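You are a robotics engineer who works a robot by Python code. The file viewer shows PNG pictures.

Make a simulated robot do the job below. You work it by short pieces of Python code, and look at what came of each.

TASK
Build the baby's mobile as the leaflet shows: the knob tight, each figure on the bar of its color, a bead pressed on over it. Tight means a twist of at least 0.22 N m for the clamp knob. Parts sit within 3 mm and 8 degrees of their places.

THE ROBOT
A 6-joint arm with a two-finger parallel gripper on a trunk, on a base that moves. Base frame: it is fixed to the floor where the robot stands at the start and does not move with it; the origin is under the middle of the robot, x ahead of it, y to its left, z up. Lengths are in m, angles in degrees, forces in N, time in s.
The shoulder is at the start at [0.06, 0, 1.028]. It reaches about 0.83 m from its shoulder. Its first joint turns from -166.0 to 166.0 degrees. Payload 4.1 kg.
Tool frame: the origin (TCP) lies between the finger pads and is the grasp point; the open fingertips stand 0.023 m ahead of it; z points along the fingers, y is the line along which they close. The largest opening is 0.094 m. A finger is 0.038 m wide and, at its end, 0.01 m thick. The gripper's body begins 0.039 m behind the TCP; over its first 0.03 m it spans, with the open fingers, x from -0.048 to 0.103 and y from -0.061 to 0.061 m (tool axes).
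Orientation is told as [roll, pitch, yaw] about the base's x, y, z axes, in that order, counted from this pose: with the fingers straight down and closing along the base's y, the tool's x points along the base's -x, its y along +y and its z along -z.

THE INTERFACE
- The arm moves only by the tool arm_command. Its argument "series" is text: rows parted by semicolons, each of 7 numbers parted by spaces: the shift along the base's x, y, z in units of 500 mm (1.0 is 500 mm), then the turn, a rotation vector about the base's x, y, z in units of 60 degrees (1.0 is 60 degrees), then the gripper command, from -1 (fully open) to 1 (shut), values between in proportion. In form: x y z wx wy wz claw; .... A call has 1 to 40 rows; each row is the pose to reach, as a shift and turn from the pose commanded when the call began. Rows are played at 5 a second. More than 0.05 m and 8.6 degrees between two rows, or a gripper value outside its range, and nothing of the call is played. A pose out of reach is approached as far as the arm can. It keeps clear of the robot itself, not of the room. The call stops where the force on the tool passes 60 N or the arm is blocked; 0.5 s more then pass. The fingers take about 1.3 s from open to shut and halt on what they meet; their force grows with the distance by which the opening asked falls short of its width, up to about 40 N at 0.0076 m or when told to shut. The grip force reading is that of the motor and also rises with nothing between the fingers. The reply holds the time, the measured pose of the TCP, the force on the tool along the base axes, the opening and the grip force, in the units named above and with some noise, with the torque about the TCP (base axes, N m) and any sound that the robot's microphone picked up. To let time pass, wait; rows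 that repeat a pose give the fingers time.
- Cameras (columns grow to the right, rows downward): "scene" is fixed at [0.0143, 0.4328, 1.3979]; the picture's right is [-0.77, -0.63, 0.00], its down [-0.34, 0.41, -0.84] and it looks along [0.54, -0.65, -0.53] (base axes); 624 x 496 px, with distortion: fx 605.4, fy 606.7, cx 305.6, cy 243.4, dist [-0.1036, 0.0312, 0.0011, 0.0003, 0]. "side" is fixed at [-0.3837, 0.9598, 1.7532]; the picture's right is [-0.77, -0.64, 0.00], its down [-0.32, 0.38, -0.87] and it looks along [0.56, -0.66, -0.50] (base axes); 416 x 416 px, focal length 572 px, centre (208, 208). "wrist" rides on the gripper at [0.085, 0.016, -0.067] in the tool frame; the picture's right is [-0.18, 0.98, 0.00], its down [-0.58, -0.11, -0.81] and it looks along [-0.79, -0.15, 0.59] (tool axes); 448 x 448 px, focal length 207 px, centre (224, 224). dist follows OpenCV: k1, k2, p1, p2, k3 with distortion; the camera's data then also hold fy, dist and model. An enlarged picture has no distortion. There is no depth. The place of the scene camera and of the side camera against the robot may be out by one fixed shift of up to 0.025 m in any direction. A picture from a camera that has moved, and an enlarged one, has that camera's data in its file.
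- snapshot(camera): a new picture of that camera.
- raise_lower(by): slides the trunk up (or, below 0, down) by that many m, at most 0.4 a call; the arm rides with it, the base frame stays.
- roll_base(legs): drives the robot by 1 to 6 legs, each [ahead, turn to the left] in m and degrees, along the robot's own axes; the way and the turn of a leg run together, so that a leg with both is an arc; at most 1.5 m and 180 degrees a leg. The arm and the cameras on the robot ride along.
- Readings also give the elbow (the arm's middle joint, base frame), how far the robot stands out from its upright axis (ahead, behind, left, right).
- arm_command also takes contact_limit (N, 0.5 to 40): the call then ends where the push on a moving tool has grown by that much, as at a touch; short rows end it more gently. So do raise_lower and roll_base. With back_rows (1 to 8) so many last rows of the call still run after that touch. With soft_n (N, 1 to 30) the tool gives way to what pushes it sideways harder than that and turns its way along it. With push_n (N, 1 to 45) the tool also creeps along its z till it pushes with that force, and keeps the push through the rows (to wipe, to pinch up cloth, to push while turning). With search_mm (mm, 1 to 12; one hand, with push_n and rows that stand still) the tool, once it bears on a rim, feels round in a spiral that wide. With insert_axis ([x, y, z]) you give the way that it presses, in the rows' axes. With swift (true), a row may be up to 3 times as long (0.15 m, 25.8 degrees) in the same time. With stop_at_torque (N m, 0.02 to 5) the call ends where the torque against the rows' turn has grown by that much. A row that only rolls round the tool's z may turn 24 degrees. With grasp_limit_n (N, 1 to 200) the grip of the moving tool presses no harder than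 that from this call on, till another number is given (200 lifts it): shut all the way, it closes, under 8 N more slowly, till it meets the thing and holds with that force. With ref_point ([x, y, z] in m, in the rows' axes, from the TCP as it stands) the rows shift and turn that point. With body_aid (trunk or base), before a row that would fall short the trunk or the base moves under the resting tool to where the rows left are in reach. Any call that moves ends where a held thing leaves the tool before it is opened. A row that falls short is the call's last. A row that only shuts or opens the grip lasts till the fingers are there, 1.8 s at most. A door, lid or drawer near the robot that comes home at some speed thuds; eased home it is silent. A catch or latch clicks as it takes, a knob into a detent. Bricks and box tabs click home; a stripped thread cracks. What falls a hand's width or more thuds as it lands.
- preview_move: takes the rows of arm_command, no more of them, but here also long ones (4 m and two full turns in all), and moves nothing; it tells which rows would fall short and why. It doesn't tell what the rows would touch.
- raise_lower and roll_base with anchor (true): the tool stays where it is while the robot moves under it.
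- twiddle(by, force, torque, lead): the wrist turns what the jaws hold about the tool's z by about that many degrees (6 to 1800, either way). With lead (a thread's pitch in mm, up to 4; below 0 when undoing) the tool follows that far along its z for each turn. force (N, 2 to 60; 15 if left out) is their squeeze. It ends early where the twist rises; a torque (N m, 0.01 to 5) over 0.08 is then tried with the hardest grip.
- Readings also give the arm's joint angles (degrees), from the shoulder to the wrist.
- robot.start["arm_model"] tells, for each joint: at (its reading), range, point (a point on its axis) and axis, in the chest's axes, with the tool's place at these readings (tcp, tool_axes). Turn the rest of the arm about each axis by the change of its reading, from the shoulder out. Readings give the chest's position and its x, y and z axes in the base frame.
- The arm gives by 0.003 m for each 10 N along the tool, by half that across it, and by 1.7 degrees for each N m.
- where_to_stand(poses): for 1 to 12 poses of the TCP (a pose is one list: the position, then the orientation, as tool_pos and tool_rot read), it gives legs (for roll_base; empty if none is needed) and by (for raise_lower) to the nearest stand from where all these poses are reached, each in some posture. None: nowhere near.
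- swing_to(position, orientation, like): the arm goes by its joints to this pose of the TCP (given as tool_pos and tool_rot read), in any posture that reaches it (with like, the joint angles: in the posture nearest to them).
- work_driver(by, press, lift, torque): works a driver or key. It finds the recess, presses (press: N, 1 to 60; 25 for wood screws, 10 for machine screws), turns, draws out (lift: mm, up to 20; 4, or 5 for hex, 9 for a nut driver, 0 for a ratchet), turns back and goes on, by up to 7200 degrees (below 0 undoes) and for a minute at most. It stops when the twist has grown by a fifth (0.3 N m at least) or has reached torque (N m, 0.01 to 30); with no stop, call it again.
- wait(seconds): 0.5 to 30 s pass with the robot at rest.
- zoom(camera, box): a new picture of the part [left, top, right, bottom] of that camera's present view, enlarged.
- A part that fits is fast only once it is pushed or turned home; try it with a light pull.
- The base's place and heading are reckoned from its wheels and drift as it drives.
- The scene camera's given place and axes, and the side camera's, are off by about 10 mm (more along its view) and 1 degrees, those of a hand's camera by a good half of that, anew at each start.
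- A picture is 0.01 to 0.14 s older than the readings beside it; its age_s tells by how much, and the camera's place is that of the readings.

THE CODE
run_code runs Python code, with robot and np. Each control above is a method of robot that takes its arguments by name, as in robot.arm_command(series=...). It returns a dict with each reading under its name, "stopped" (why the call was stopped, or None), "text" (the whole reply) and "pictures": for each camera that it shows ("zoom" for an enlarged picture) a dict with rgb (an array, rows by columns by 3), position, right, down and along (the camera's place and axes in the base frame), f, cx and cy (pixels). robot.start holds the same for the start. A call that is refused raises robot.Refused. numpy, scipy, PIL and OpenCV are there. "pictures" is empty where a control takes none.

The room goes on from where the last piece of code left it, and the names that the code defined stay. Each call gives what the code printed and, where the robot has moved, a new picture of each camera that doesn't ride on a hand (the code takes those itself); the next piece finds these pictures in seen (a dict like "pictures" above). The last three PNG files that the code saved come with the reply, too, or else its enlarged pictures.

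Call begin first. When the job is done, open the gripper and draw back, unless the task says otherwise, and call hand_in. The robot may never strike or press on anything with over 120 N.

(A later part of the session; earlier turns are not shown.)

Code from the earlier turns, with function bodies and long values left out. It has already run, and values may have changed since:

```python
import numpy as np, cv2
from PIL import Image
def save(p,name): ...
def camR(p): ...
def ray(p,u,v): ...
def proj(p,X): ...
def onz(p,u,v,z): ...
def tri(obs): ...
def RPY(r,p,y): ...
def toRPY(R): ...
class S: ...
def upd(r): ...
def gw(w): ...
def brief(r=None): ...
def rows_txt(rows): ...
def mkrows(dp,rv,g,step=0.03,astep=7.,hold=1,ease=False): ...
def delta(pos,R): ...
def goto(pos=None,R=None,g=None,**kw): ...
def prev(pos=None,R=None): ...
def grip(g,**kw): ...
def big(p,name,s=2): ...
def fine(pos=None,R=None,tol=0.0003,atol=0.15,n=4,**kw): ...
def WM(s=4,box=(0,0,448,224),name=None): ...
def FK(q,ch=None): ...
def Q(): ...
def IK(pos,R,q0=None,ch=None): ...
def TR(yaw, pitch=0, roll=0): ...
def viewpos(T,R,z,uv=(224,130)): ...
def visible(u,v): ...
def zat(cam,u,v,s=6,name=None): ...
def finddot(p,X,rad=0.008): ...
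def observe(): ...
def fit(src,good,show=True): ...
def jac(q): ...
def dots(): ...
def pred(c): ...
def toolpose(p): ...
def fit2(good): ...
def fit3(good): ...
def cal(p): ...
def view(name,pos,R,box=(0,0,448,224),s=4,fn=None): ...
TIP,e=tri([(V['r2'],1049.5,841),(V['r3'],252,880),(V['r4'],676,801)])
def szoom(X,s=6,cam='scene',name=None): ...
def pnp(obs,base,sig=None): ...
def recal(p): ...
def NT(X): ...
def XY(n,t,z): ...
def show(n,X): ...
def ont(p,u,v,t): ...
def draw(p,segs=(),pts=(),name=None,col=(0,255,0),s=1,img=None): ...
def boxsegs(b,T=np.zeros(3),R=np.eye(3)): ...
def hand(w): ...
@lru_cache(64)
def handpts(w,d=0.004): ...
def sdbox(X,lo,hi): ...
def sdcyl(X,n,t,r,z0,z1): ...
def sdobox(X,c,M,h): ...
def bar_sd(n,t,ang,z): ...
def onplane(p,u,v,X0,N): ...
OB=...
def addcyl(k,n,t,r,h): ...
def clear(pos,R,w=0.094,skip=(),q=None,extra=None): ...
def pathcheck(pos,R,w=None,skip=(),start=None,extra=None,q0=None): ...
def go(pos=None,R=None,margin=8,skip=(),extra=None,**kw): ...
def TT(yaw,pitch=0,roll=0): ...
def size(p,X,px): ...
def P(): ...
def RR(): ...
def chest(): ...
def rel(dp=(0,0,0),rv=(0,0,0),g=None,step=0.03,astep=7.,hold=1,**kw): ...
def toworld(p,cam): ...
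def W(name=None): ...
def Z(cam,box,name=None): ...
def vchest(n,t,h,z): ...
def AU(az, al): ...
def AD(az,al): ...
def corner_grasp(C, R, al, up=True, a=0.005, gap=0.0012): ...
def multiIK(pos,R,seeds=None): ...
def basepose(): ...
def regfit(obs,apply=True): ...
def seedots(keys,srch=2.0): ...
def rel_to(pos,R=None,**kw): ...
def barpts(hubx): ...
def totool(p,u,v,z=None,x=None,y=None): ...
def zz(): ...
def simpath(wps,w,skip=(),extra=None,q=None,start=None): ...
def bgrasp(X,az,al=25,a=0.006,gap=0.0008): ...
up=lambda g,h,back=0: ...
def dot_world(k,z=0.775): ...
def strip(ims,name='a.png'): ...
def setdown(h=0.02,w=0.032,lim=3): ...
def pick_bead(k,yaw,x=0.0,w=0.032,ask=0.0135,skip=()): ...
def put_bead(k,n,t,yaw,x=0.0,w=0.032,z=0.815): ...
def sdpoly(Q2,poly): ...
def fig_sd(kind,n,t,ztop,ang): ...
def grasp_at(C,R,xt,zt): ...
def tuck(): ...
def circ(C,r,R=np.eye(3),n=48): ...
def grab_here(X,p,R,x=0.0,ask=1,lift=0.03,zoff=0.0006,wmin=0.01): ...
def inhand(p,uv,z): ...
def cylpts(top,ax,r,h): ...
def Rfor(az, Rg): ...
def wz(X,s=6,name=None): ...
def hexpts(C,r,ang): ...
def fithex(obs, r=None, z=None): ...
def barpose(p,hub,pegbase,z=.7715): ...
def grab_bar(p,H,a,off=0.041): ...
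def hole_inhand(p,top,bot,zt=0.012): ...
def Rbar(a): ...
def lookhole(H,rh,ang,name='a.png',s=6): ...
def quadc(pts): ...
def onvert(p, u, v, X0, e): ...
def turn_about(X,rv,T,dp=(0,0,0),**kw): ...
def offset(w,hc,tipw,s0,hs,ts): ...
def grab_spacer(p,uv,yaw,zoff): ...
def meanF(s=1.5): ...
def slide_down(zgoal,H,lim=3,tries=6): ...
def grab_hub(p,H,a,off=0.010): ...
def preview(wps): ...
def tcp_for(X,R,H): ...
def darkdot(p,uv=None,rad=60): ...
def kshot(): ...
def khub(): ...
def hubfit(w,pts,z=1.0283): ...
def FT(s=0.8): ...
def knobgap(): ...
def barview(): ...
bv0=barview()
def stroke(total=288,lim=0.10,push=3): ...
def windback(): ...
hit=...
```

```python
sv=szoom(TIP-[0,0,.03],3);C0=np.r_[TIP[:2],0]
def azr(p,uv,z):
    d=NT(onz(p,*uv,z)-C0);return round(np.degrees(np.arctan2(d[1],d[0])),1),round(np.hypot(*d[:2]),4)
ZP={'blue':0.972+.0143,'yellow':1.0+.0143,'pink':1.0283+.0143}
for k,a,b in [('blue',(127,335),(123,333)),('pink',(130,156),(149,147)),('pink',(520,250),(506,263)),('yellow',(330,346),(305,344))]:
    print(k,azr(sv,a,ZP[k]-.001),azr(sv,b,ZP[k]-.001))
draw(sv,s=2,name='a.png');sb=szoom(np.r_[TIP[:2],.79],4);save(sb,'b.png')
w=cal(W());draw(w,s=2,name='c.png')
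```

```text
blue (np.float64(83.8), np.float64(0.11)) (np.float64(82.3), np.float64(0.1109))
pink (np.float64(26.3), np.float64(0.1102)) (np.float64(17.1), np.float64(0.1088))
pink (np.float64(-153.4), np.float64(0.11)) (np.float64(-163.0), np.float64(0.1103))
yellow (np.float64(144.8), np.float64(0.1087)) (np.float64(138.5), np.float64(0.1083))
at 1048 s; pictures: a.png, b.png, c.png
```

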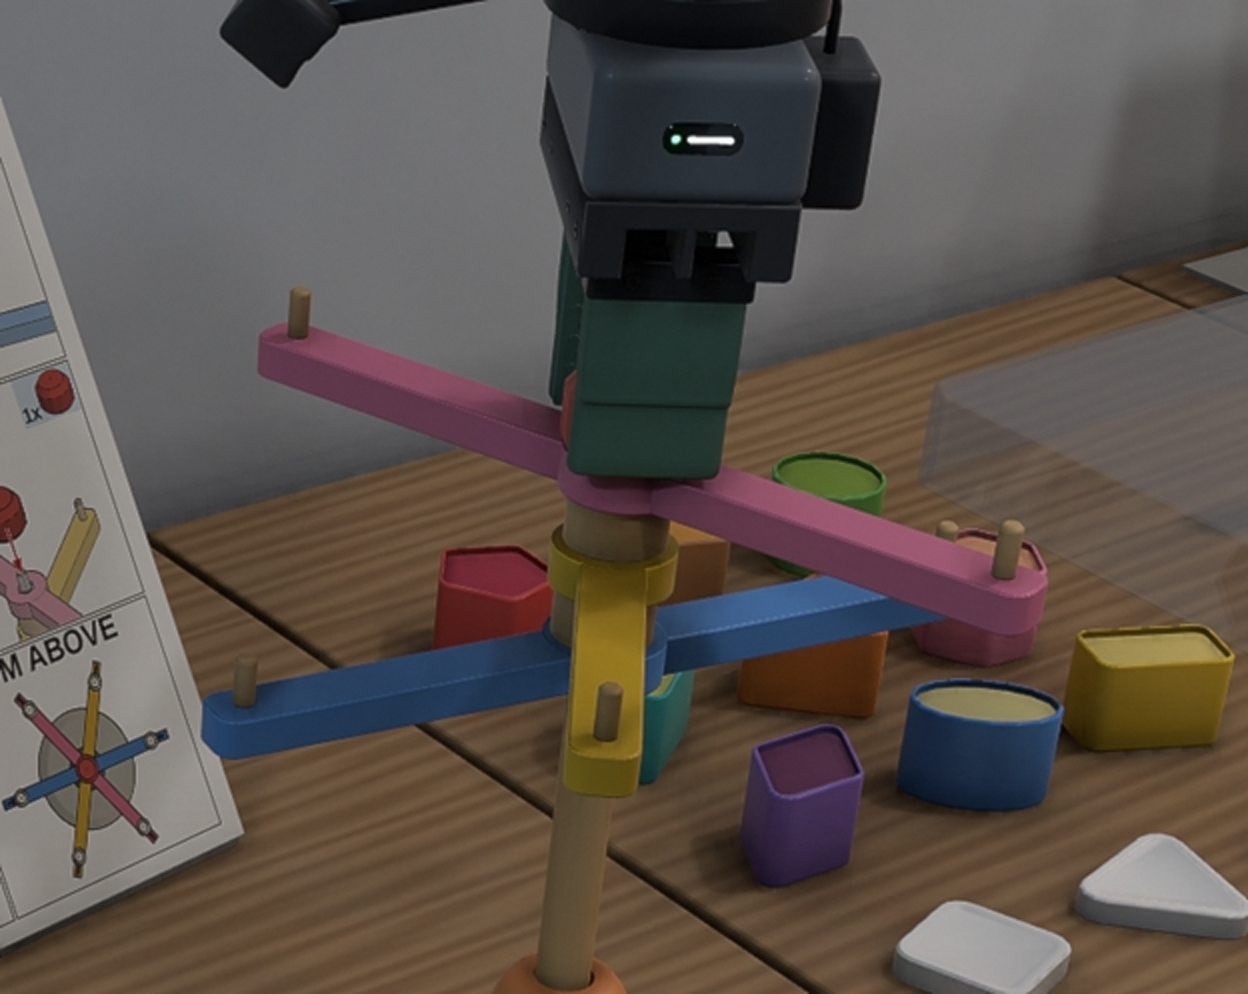

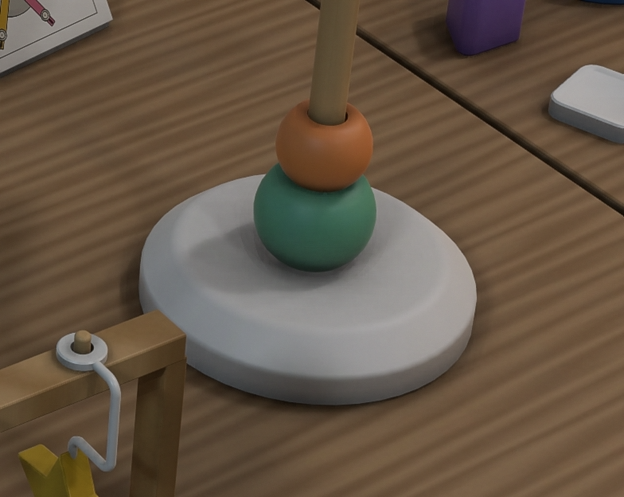

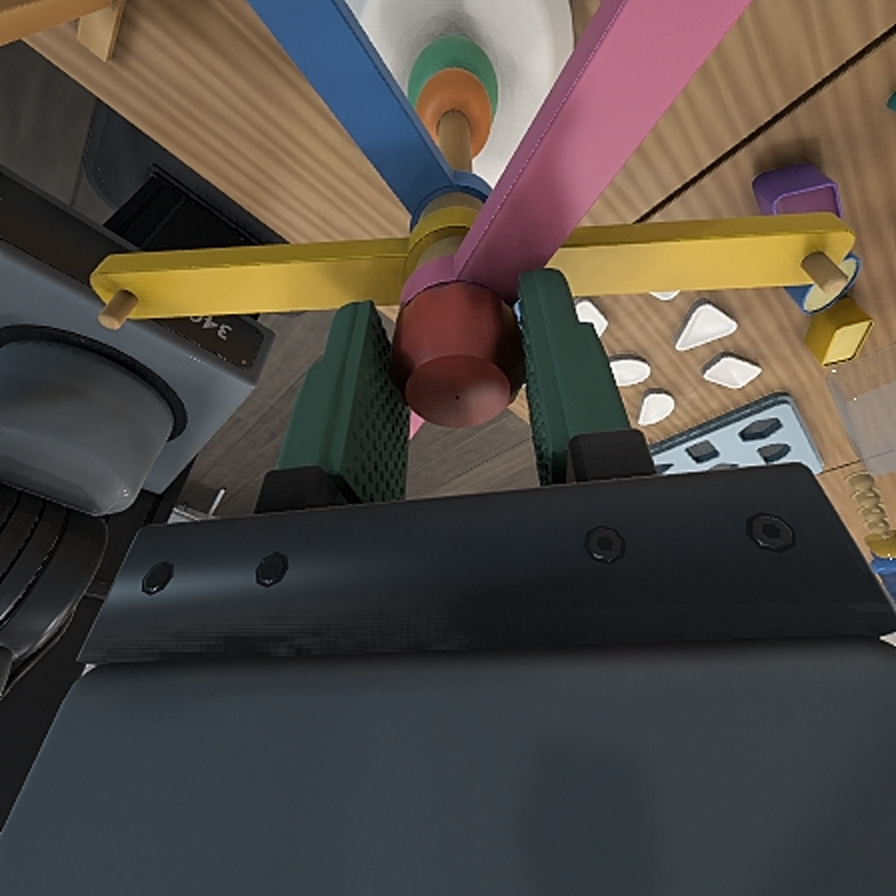

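```python
from scipy import ndimage as ndi
def pegtop(p,X,rad=45):
    # middle of the peg's wooden blob near X; returns pixel of the blob's centroid
    c=proj(p,X)[0];im=p['rgb'];hsv=cv2.cvtColor(im,cv2.COLOR_RGB2HSV)
    return c
def barmask(im,k):
    h=cv2.cvtColor(cv2.GaussianBlur(im,(0,0),0.8),cv2.COLOR_RGB2HSV).astype(int);H_,S_,V_=h[...,0],h[...,1],h[...,2]
    if k=='blue': return (H_>98)&(H_<116)&(S_>110)&(V_>35)
    if k=='yellow': return (H_>19)&(H_<32)&(S_>175)&(V_>35)
    return (H_>155)&(H_<176)&(S_>85)&(V_>35)
ZB={'blue':0.9607,'yellow':0.9887,'pink':1.0168}
def endpts(az,z,r0=0.06):
    a=np.radians(az);e=XY(np.cos(a),np.sin(a),0);s=XY(-np.sin(a),np.cos(a),0)
    pl=[(r0,-.009),(r0,.009)]+[(.115+.005*np.cos(b),sg*(.004+.005*np.sin(b))) for sg in(1,-1) for b in np.linspace(0,np.pi/2,5)]
    return np.array([np.r_[(TIP+e*x+s*y)[:2],zz] for x,y in pl for zz in(z,z+.0115)])
def barangle(p,k,az0,span=14):
    m=barmask(p['rgb'],k);S=4;best=[]
    M=cv2.resize(m.astype(np.float32),None,fx=S,fy=S,interpolation=cv2.INTER_LINEAR)
    A=np.arange(az0-span,az0+span,0.25)
    for a in A:
        uv=cv2.convexHull((proj(p,endpts(a,ZB[k]))*S).astype(np.int32));x,y,w_,h_=cv2.boundingRect(uv)
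        x=max(x,0);y=max(y,0);sub=M[y:y+h_,x:x+w_];mm=np.zeros(sub.shape,np.uint8);cv2.fillConvexPoly(mm,uv-[x,y],1)
        best.append(((sub-0.5)*mm).sum()/max(1,mm.sum()))
    b=ndi.gaussian_filter1d(np.array(best),2);return float(A[b.argmax()])
def angles(p=None):
    p=p or szoom(TIP-[0,0,.03],3)
    return dict(blue=barangle(p,'blue',84),yellow=barangle(p,'yellow',141),pinkA=barangle(p,'pink',21),pinkB=barangle(p,'pink',201)-180)
p0=dict(sv);p0['rgb']=bv0;print('before',angles(p0));print('now',angles())
def Tz(n=8):
    T=[];F=[]
    for i in range(n):
        r=upd(robot.wait(seconds=0.5));T.append(r['wrist_torque']);F.append(r['mean force'])
    return np.mean(T,0).round(3),np.mean(F,0).round(1)
print(Tz(),Q())
LOG=[]
for i in range(5):
    r=rel([0,0,0],[0,0,-3],astep=1,hold=2,push_n=8,stop_at_torque=0.25)
    T,F=Tz(5);a=angles();LOG.append((Q()[5],T[2],a));print(Q()[5],T,F,a,r['stopped'])
    if T[2]>0.17: break
```

```text
before {'blue': 83.5, 'yellow': 144.75, 'pinkA': 25.0, 'pinkB': 26.25}
now {'blue': 81.75, 'yellow': 138.5, 'pinkA': 15.25, 'pinkB': 16.0}
(array([ 0.   ,  0.009, -0.029]), array([0.2, 0. , 0.2])) [ 13.2   6.7 105.1   0.3  68.2 109.9]
112.6 [0.11  0.088 0.026] [ 0.1 -0.3  9.2] {'blue': 81.5, 'yellow': 138.0, 'pinkA': 14.0, 'pinkB': 14.75} None
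115.5 [0.116 0.084 0.022] [ 0.1 -0.4  9.1] {'blue': 81.25, 'yellow': 137.5, 'pinkA': 13.25, 'pinkB': 14.0} None
118.8 [0.126 0.096 0.06 ] [-0.  -0.3  9.1] {'blue': 81.25, 'yellow': 137.25, 'pinkA': 12.5, 'pinkB': 13.5} None
121.4 [0.126 0.06  0.06 ] [-0.1 -0.3  6.8] {'blue': 81.0, 'yellow': 137.0, 'pinkA': 12.25, 'pinkB': 13.25} None
124.5 [0.108 0.064 0.064] [ 0.1 -0.5  6.9] {'blue': 81.0, 'yellow': 137.0, 'pinkA': 12.0, 'pinkB': 13.0} None
at 1073 s; pictures: scene, side, 1345_zoom.png, 1352_zoom.png, 1359_zoom.png
```

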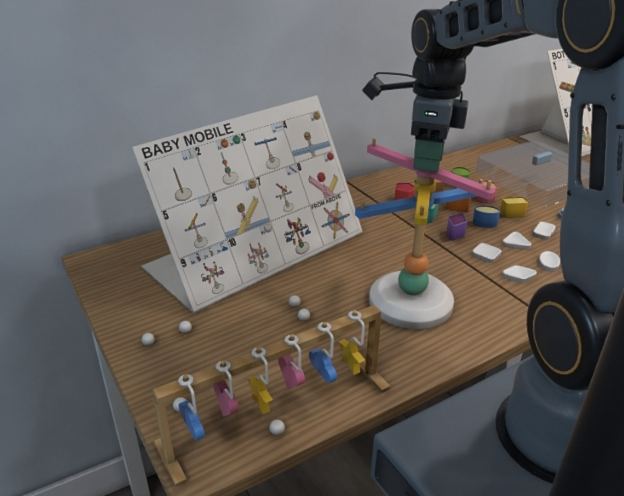

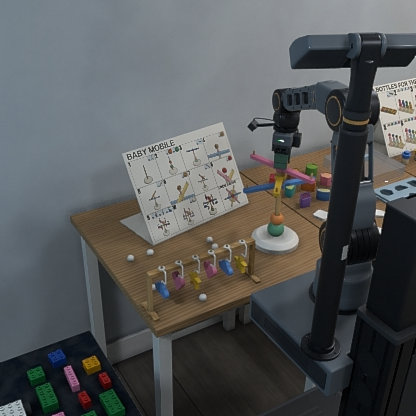

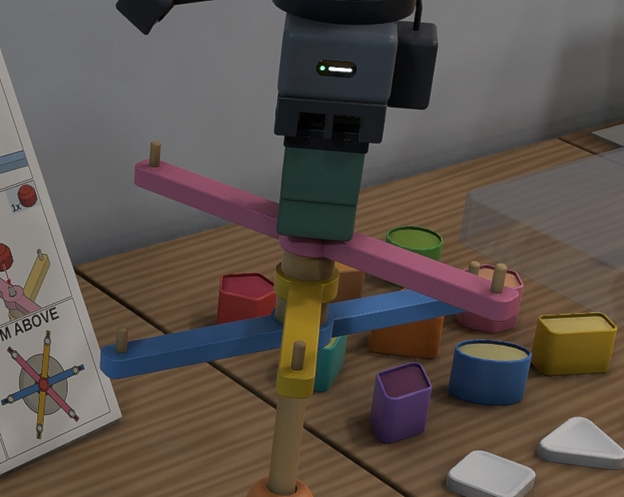

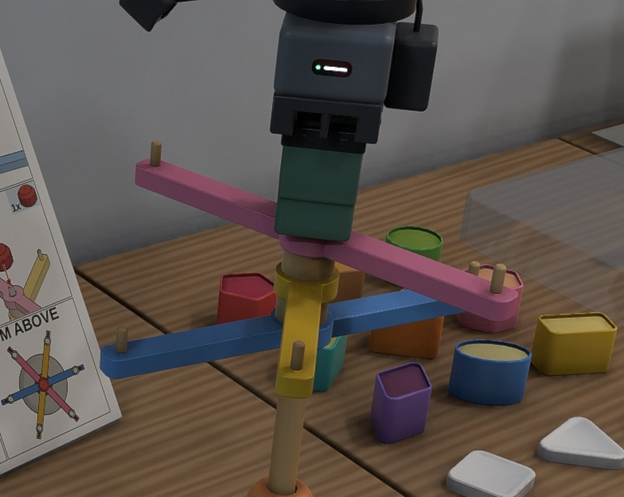

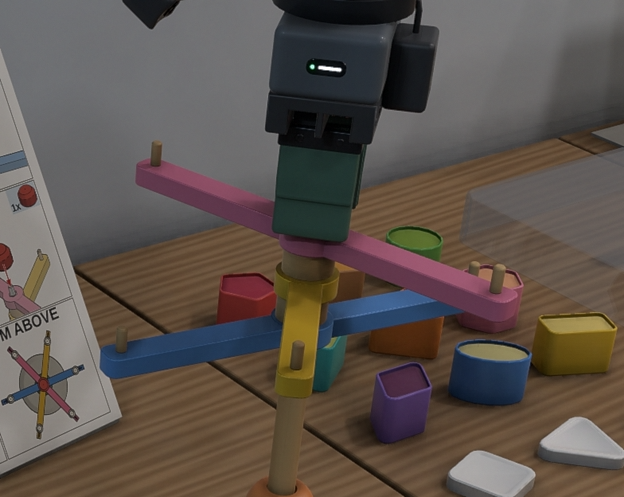

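```python
rel([0,0,0.0025],hold=2);print(Tz(3),angles())
grip(gw(0.044));print(angles())
a=Q()[5]+150;rel([0,0,0.003],[0,0,0]);rel([0,0,0],[0,0,a/2],astep=15,hold=0);rel([0,0,0],[0,0,a/2],astep=15,hold=2)
print(angles());ims=[];kshot();w,Hc,s0=khub();brief()
```

```text
(array([ 0.073, -0.007,  0.037]), array([-3.9,  0.3,  2.2])) {'blue': 81.0, 'yellow': 137.0, 'pinkA': 12.25, 'pinkB': 13.0}
{'blue': 81.0, 'yellow': 137.0, 'pinkA': 12.25, 'pinkB': 13.5}
{'blue': 81.0, 'yellow': 137.0, 'pinkA': 12.25, 'pinkB': 13.25}
[223.8 227.2] [ 1.76 -0.09  1.6 ] [  13.1    6.5  105.1    0.    68.2 -149.5]
[ 0.5228 -0.2027  1.0295]
t=1082.7 pos=[0.4321, -0.3757, 1.0556] rot=[-0.2, 0.2, 115.3] F=[-0.12, -0.36, 0.3] T=[0.02, -0.03, 0.01] w=0.0436 gf=0.0 J=[13.1, 6.5, 0.0, 105.1, 0.0, 68.2, -149.5] | joints allow a turn about the tool's z of: [320.0, -20.0] | stops so far: 1
at 1083 s; pictures: scene, side, a.png, b.png
```

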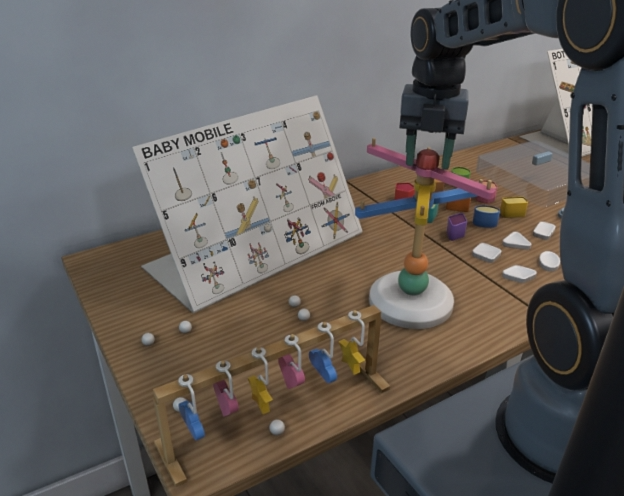

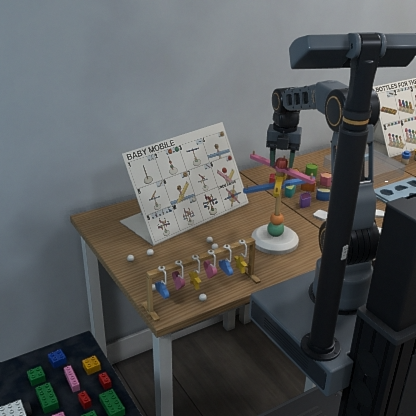

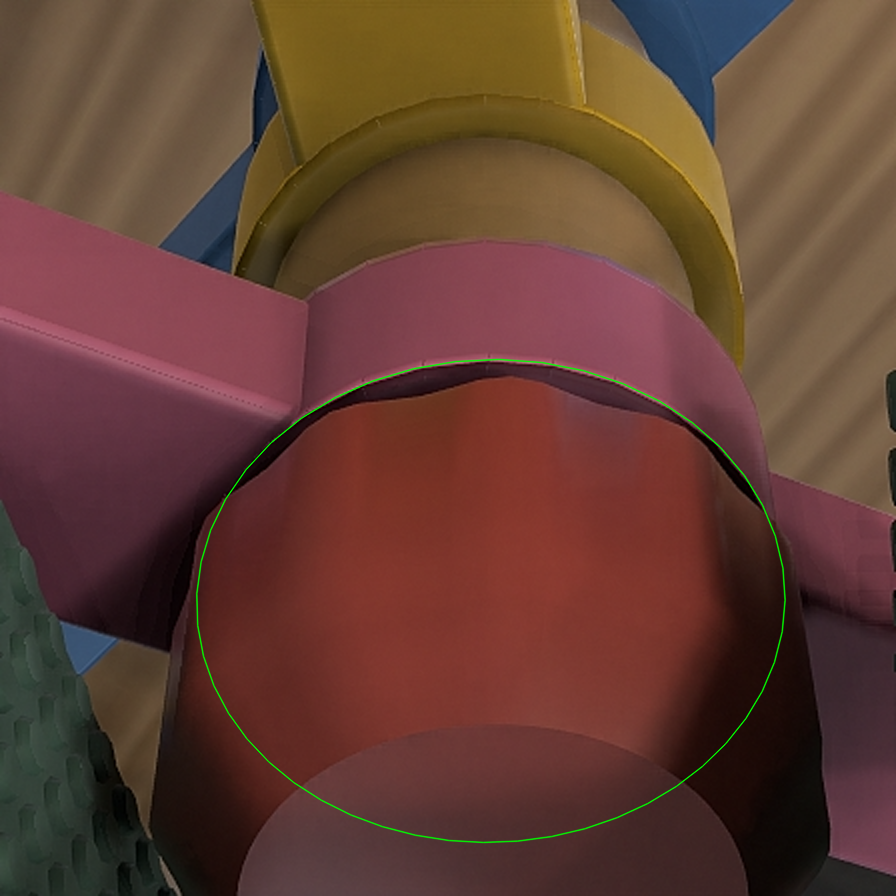

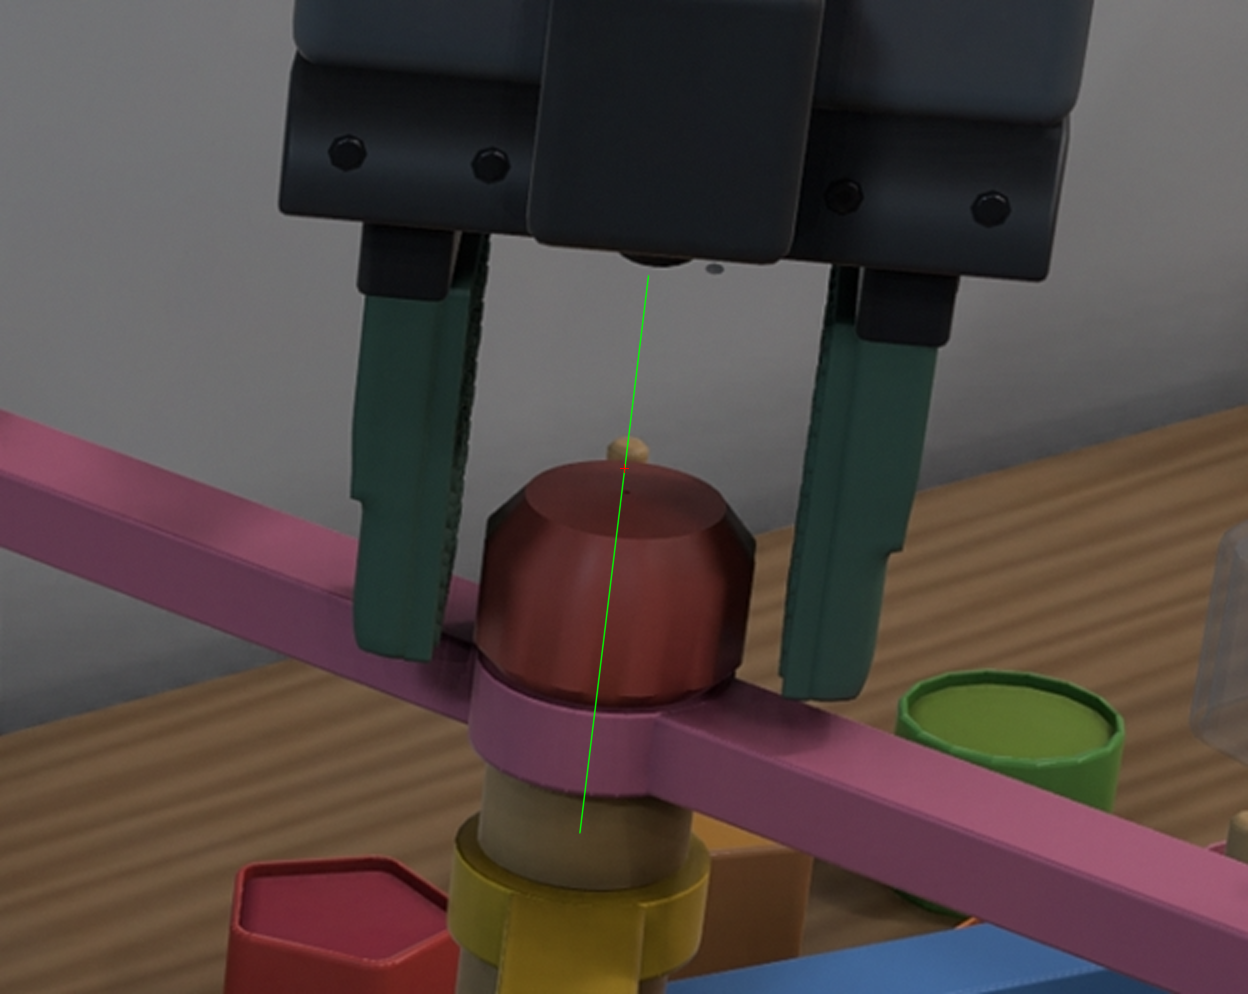

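```python
ROD=np.r_[TIP[:2],0]+XY(-0.0008,0,0)
def setbars(b,y,p_):
    n,t=NT(ROD)[:2]
    OB['blue']=bar_sd(n,t,b,0.9615);OB['yellow']=bar_sd(n,t,y,0.9895);OB['pink']=bar_sd(n,t,p_,1.0175)
    OB['knob']=lambda X:sdcyl(X,n,t,.0175,1.028,1.054)
setbars(81,137,12.7)
def polar(a,r,z): return np.r_[(ROD+XY(np.cos(np.radians(a)),np.sin(np.radians(a)),0)*r)[:2],z]
rel([0,0,0.04],step=0.008)
a=192.7;go(polar(a,0.078,1.095),TT(a-180),g=gw(0.030),step=0.015,hold=1);go(polar(a,0.078,1.062),TT(a-180),step=0.01,hold=2,margin=5)
w=cal(W());draw(w,[np.array([polar(a,0.02,1.0283),polar(a,0.12,1.0283)])],s=2,name='a.png');brief()
```

```text
t=1089.3 pos=[0.3535, -0.3636, 1.061] rot=[0.5, 0.2, -8.0] F=[-0.18, 0.16, -0.19] T=[-0.02, 0.01, -0.02] w=0.0296 gf=0.0 J=[19.1, -5.9, 0.0, 117.9, 0.3, 68.2, -32.3] | joints allow a turn about the tool's z of: [200.0, -140.0] | stops so far: 1
at 1089 s; pictures: scene, side, a.png
```

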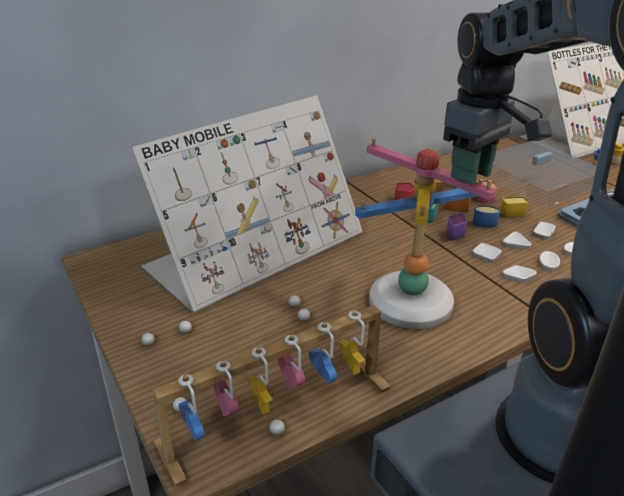

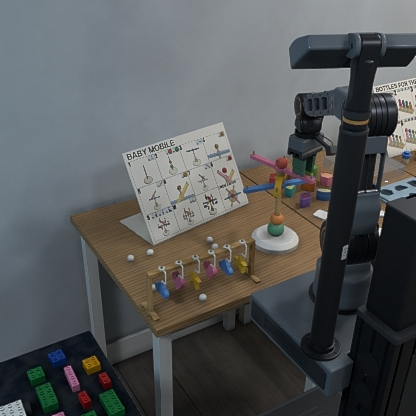

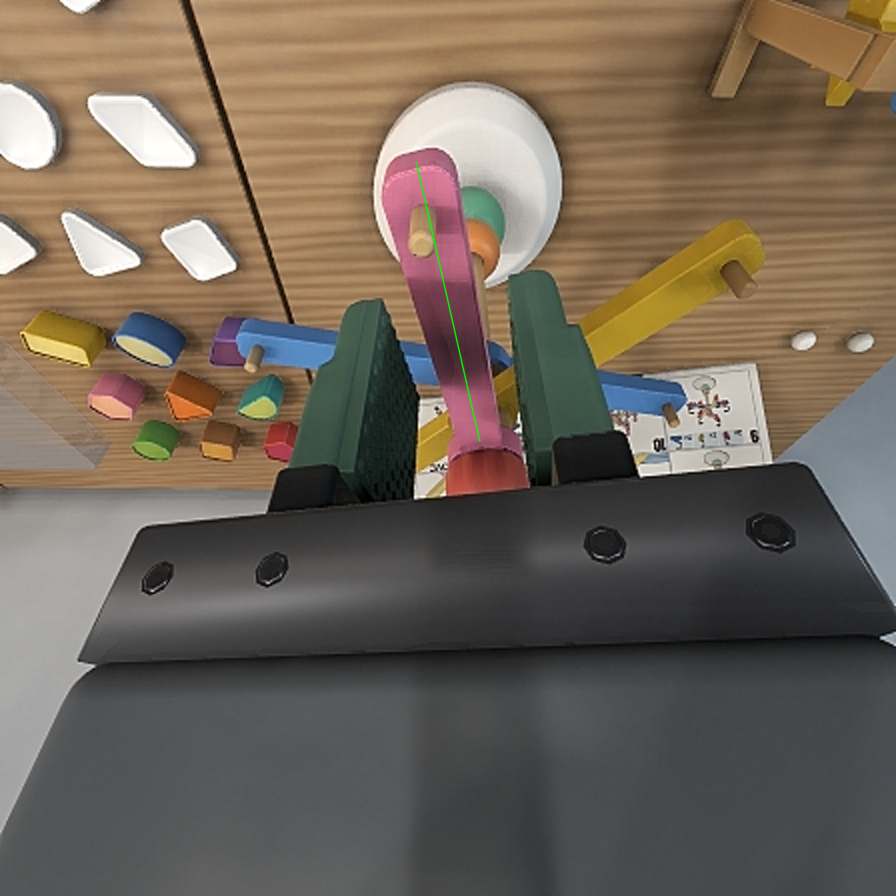

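```python
ref_base=szoom(np.r_[TIP[:2],.785],5);ref_knob=szoom(TIP,6)
r=rel([0,0,1.041-P()[2]],step=0.003,contact_limit=2.5,hold=2);print(r['stopped']);F0=meanF(1.0)
def swing(da,**kw):
    C=np.r_[ROD[:2],P()[2]];return turn_about(C,[0,0,da],P(),step=0.001,astep=1,hold=1,**kw)
for i in range(7):
    r=swing(3 if i==0 else 2,contact_limit=4);F=meanF(1.0)-F0;T=P()-ROD
    print(round(np.degrees(np.arctan2(*NT(T)[1::-1]))%360,1),F.round(2),'torque',round(T[0]*F[1]-T[1]*F[0],3),angles(),bool(r['stopped']))
    if r['stopped']: break
strip([ref_knob,szoom(TIP,6)],'a.png');strip([ref_base,szoom(np.r_[TIP[:2],.785],5)],'b.png')
```

```text
None
195.7 [-0.05 -0.31  0.2 ] torque 0.025 {'blue': 81.0, 'yellow': 137.25, 'pinkA': 12.25, 'pinkB': 14.0} False
198.0 [-0.02  0.07  0.13] torque -0.005 {'blue': 81.0, 'yellow': 137.25, 'pinkA': 12.75, 'pinkB': 14.25} False
200.2 [-0.27  0.33  0.35] torque -0.027 {'blue': 82.0, 'yellow': 138.5, 'pinkA': 15.0, 'pinkB': 15.75} False
201.4 [-0.03  0.51  0.81] torque -0.04 {'blue': 82.75, 'yellow': 139.25, 'pinkA': 16.5, 'pinkB': 17.5} False
203.6 [-0.34  0.49  0.36] torque -0.041 {'blue': 84.25, 'yellow': 140.75, 'pinkA': 19.0, 'pinkB': 19.5} False
206.2 [ 0.43  0.74 -0.06] torque -0.054 {'blue': 85.0, 'yellow': 141.75, 'pinkA': 20.75, 'pinkB': 21.25} False
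207.3 [-0.36  0.4   0.1 ] torque -0.035 {'blue': 86.25, 'yellow': 143.25, 'pinkA': 23.0, 'pinkB': 23.25} False
at 1107 s; pictures: scene, side, a.png, b.png
```

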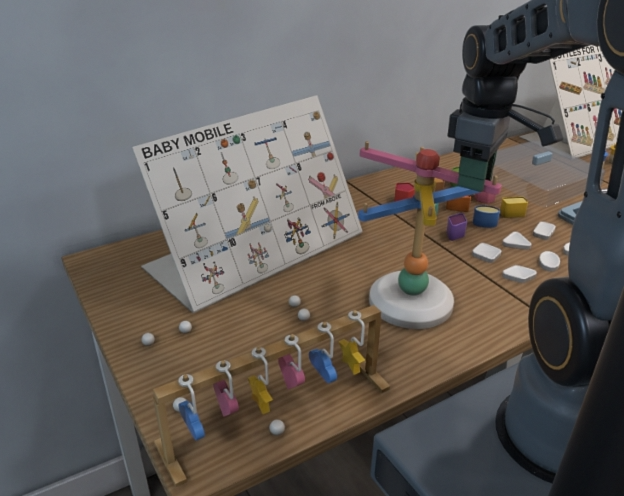

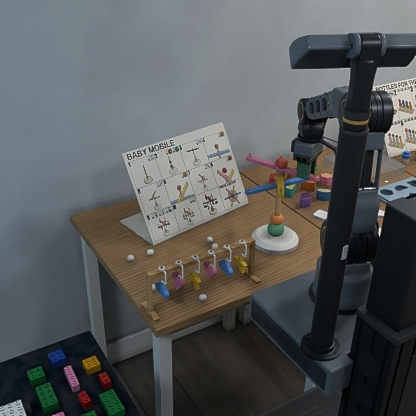

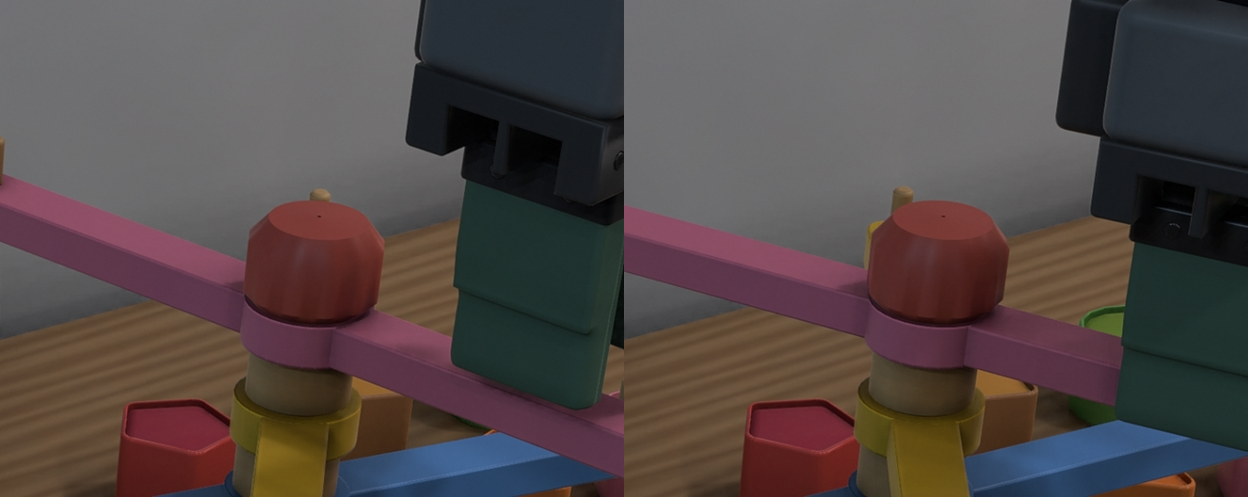

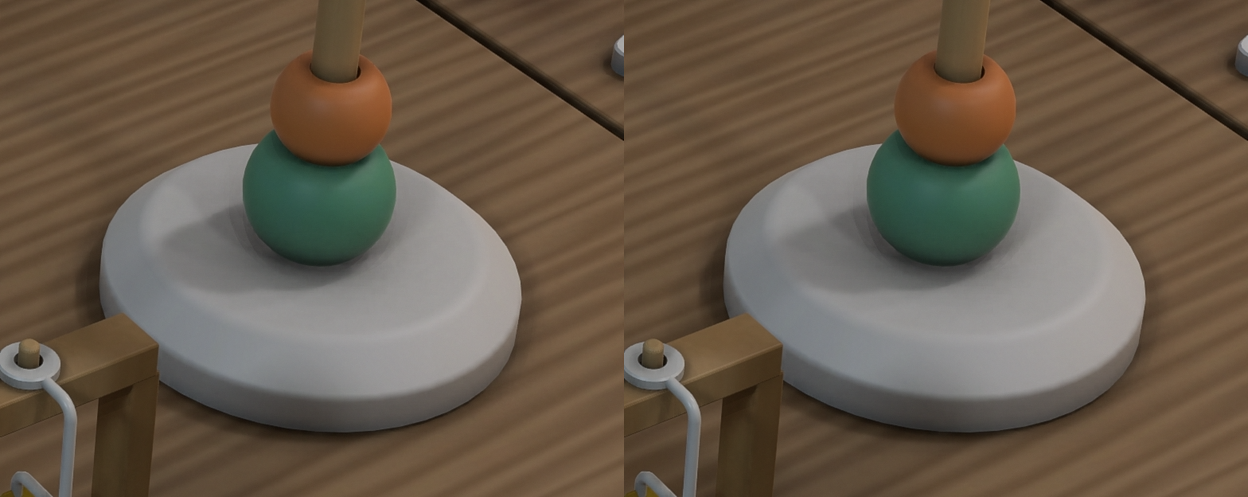

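```python
def rimprofile(p,z=0.7605,az=np.arange(105,215,0.25),r0=0.075,dr=0.005,sign=-1):
    g=p['rgb'].astype(np.float32)[...,2];rs=np.linspace(r0-dr,r0+dr,81);out=[]
    for a in az:
        uv=proj(p,np.array([polar(a,r,z) for r in rs]))-0.5
        v=ndi.map_coordinates(g,[uv[:,1],uv[:,0]],order=3,prefilter=False);d=sign*np.gradient(ndi.gaussian_filter1d(v,2))
        i=d.argmax();w=np.clip(d-0.5*d[i],0,None)*(np.abs(np.arange(81)-i)<12);out.append((w*rs).sum()/w.sum())
    return az,np.array(out)
def avgz(X,s,n=4):
    ps=[szoom(X,s) for i in range(n)];q=dict(ps[0]);q['rgb']=np.mean([p['rgb'] for p in ps],0);return q
pb=avgz(np.r_[TIP[:2],.775],6)
az,rr=rimprofile(pb);res=rr-np.polyval(np.polyfit(az,rr,5),az)
for N in (24,32,36,40,48,56,60,64,72):
    c=np.mean(res*np.exp(-1j*N*np.radians(az)));print(N,round(abs(c)*2e3,3),round((-np.degrees(np.angle(c))/N)%(360/N),2))
im=np.full((300,900,3),255,np.uint8);cv2.polylines(im,[np.c_[(az-az[0])*8,150-res*4e5].astype(np.int32)],False,(0,0,0));Image.fromarray(im).save('a.png')
q=dict(pb);q['rgb']=np.clip((pb['rgb']-40)*2.2,0,255).astype(np.uint8);draw(q,s=2,name='b.png')
```

```text
24 0.005 0.79
32 0.004 0.54
36 0.01 4.28
40 0.011 6.11
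48 0.06 1.44
56 0.009 4.63
60 0.006 0.42
64 0.004 3.04
72 0.002 1.31
at 1107 s; pictures: a.png, b.png
```

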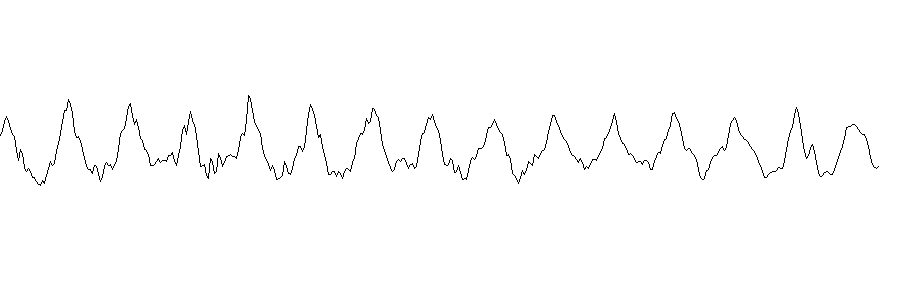

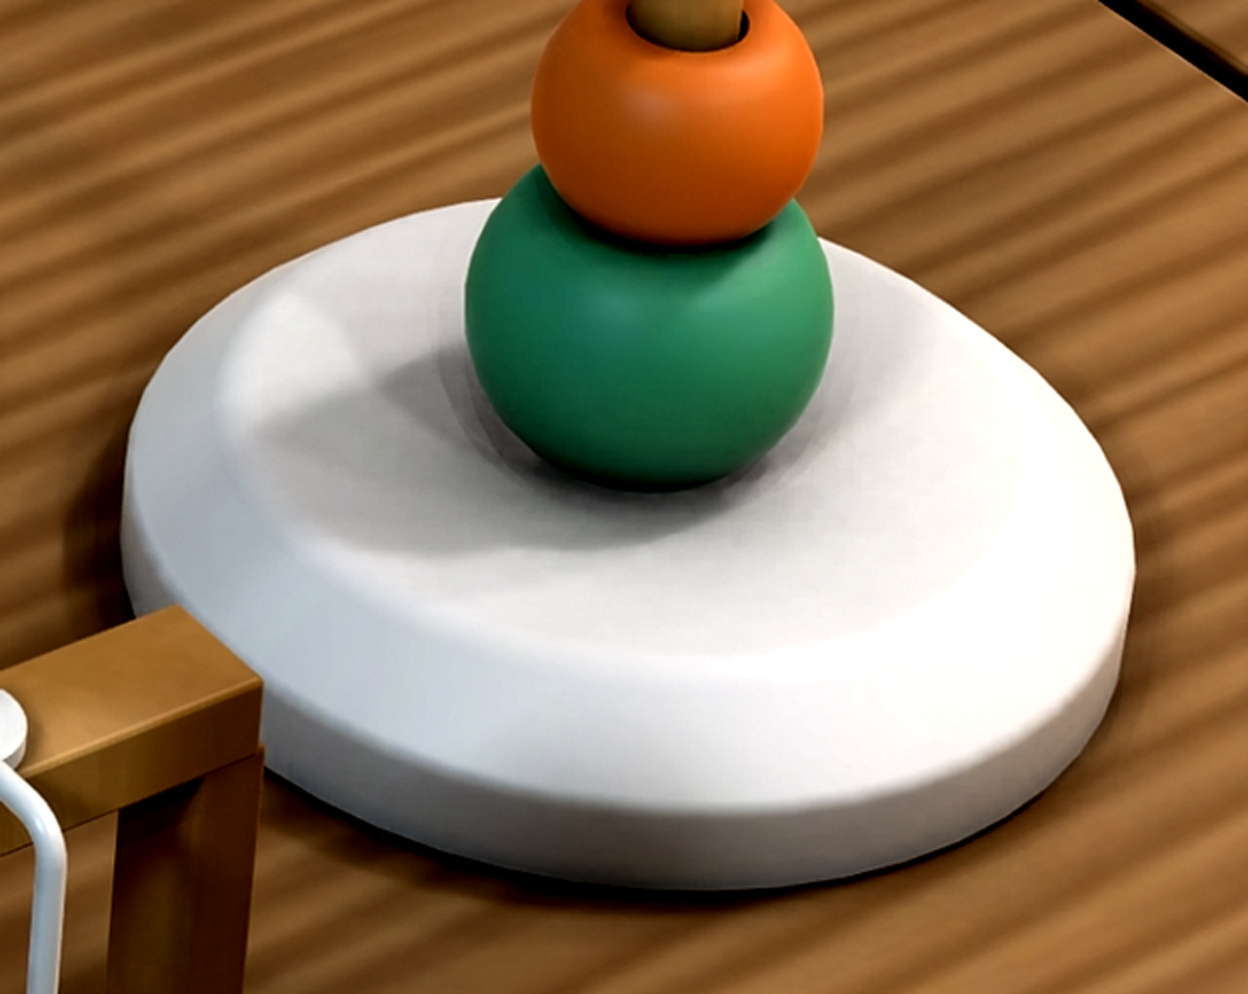

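```python
def standphase(p=None):
    p=p or szoom(np.r_[TIP[:2],.775],6)
    az,rr=rimprofile(p);res=rr-np.polyval(np.polyfit(az,rr,5),az);c=np.mean(res*np.exp(-48j*np.radians(az)))
    return round((-np.degrees(np.angle(c))/48-84+3.75)%7.5-3.75+84,2),round(abs(c)*2e3,3)
print(standphase(sb),standphase(ref_base),standphase())
swing(-3);rel([0,0,0.055],step=0.008)
setbars(86.2,143.2,23.1)
go(np.r_[ROD[:2],1.10],TT(100),g=gw(0.046),step=0.015);go(np.r_[ROD[:2],1.085],TT(100),step=0.008,hold=2,margin=4)
def knobdot(z=1.0532):
    w=wz(np.r_[ROD[:2],z],6);uv=darkdot(w);return onz(w,*uv,z),w
X,w=knobdot();print(NT(X));dp=X-w['T']
rel([dp[0],dp[1],0],hold=0);rel([0,0,1.0565-w['T'][2]],step=0.003,contact_limit=3,hold=2)
ims=[];kshot();strip([w,ims[0]]);print(angles(),Q())
```

```text
(np.float64(83.96), np.float64(0.057)) (np.float64(83.9), np.float64(0.06)) (np.float64(83.97), np.float64(0.061))
[ 0.5239 -0.2045  1.0532]
[224.3 221. ] [2.46 0.07 1.6 ] [  13.3    6.5  104.8    0.2   68.6 -113.5]
{'blue': 86.5, 'yellow': 143.25, 'pinkA': 23.0, 'pinkB': 23.5} [  13.3    6.5  104.8    0.2   68.6 -113.5]
at 1117 s; pictures: scene, side, a.png
```

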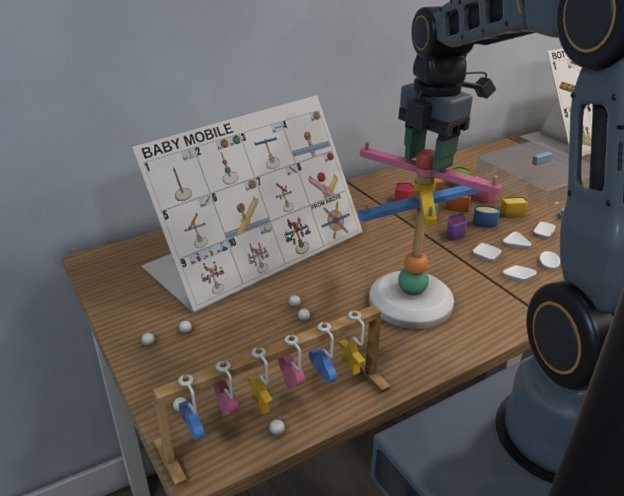

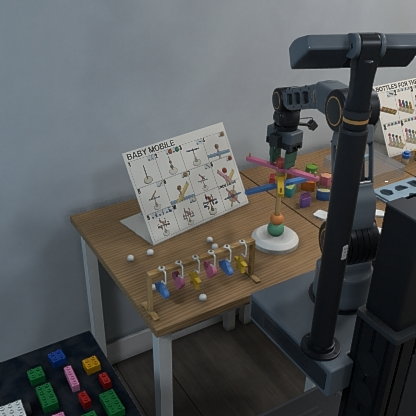

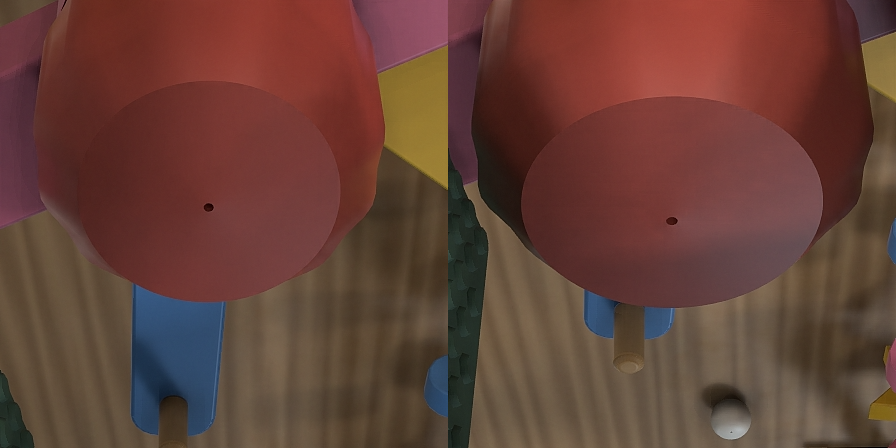

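```python
r=grip(1);print(r['width'],Tz(3),angles())
def tstep(da,push,lim=0.3,n=4):
    r=rel([0,0,0],[0,0,-da],astep=1,hold=2,push_n=push,stop_at_torque=lim)
    T,F=Tz(n);a=angles();sp=standphase();print(Q()[5],r['wrist_torque'][2],T,F,r['width'],list(a.values()),sp[0],r['stopped'] or '',[l for l in r['text'].split('\n') if 'sound' in l or 'click' in l or 'crack' in l]);return r,T,a,sp
for i in range(10):
    r,T,a,sp=tstep(6,4,0.2)
    if T[2]>0.16 or r['stopped'] or a['pinkB']<10.5 or abs(sp[0]-83.95)>1: break
strip([barview()])
```

```text
0.0342 (array([0.04 , 0.12 , 0.007]), array([ 0.8, -0.4,  0.3])) {'blue': 86.5, 'yellow': 143.25, 'pinkA': 23.0, 'pinkB': 23.5}
-107.5 0.06 [0.015 0.002 0.03 ] [ 0.5 -0.3  2.9] 0.0342 [85.5, 140.5, 18.5, 19.0] 83.97  []
-101.8 0.08 [ 0.005 -0.005  0.062] [ 0.2 -0.3  3.2] 0.0342 [84.75, 138.0, 14.5, 15.0] 83.96  []
-95.8 0.15 [0.022 0.005 0.13 ] [ 0.4 -0.5  3. ] 0.0342 [84.25, 137.0, 12.5, 13.25] 83.98  []
-89.6 0.12 [0.065 0.025 0.143] [ 0.4 -0.3  5.3] 0.0342 [84.0, 136.75, 12.0, 12.5] 83.93  []
-83.7 0.18 [0.008 0.002 0.15 ] [ 0.2 -0.5  3. ] 0.0342 [84.0, 136.5, 11.5, 12.25] 83.89  []
-77.9 0.16 [0.042 0.06  0.152] [ 0.5 -0.3  5.3] 0.0342 [83.75, 136.25, 11.25, 12.0] 83.97  []
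-71.9 0.17 [0.012 0.012 0.18 ] [-1.5  1.8  5.6] 0.0342 [83.75, 136.25, 11.0, 11.75] 83.99  []
at 1150 s; pictures: scene, side, a.png
```

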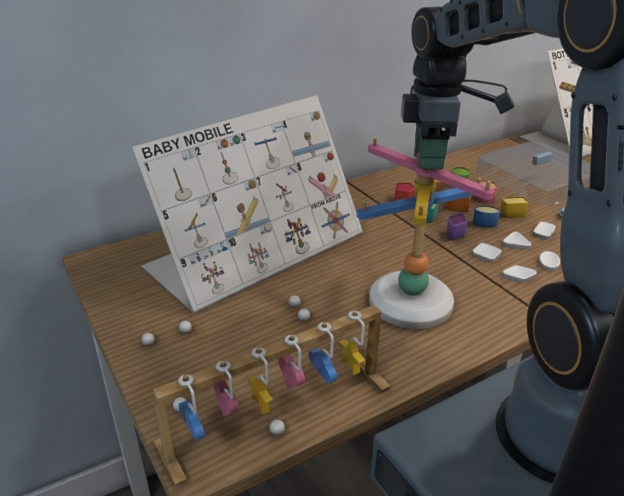

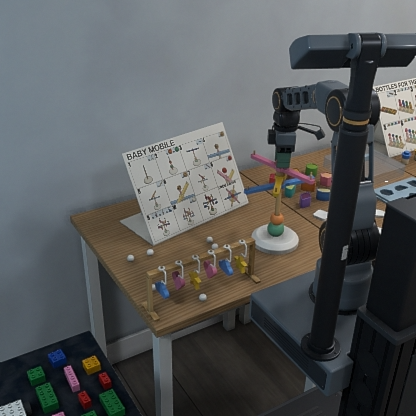

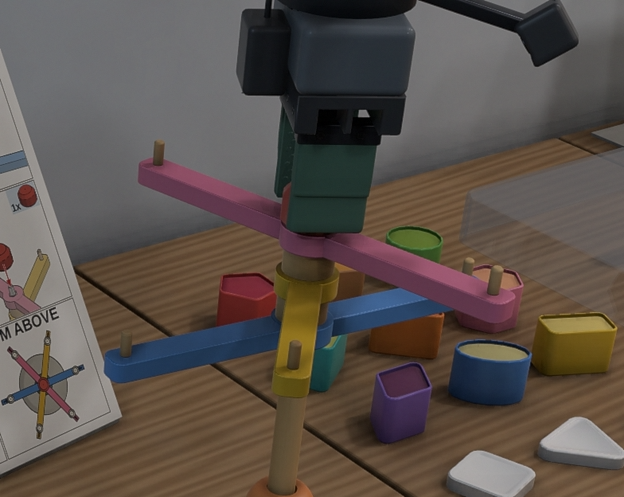

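```python
for i in range(10):
    r,T,a,sp=tstep(6,5,0.15)
    if T[2]>0.28 or r['stopped'] or a['pinkB']<8.5 or abs(sp[0]-83.95)>1: break
strip([barview(),szoom(TIP,6)])
```

```text
-65.8 0.18 [0.025 0.032 0.168] [-1.5  1.7  5.4] 0.0342 [83.75, 136.0, 10.75, 11.5] 83.94  []
-59.9 0.17 [0.028 0.025 0.178] [-1.5  1.9  5.4] 0.0342 [83.5, 136.0, 10.5, 11.25] 83.92  []
-53.9 0.21 [0.018 0.032 0.19 ] [-1.2  1.9  5.3] 0.0342 [83.5, 136.0, 10.25, 11.0] 83.95  []
-47.6 0.22 [-0.015 -0.01   0.18 ] [-1.2  1.9  3.2] 0.0342 [83.5, 136.0, 10.0, 10.5] 83.93  []
-41.6 0.19 [0.02  0.022 0.21 ] [-1.3  1.8  5.4] 0.0342 [83.5, 136.0, 9.5, 10.25] 83.93  []
-35.7 0.24 [0.035 0.03  0.205] [-1.3  1.8  5.5] 0.0342 [83.5, 136.0, 9.25, 9.75] 83.91  []
-29.6 0.2 [0.022 0.028 0.227] [-1.   1.6  5.4] 0.0342 [83.5, 135.75, 9.0, 9.5] 83.92  []
-23.8 0.24 [0.022 0.035 0.228] [-1.2  1.9  5.3] 0.0342 [83.5, 135.75, 8.5, 9.25] 83.88  []
-17.6 0.26 [0.008 0.045 0.24 ] [1.  3.4 5.5] 0.0342 [83.25, 135.75, 8.0, 8.75] 83.89  []
-11.5 0.16 [0.025 0.038 0.193] [1.  3.4 3.1] 0.0342 [82.0, 134.75, 7.0, 8.0] 83.16  []
at 1190 s; pictures: scene, side, a.png
```

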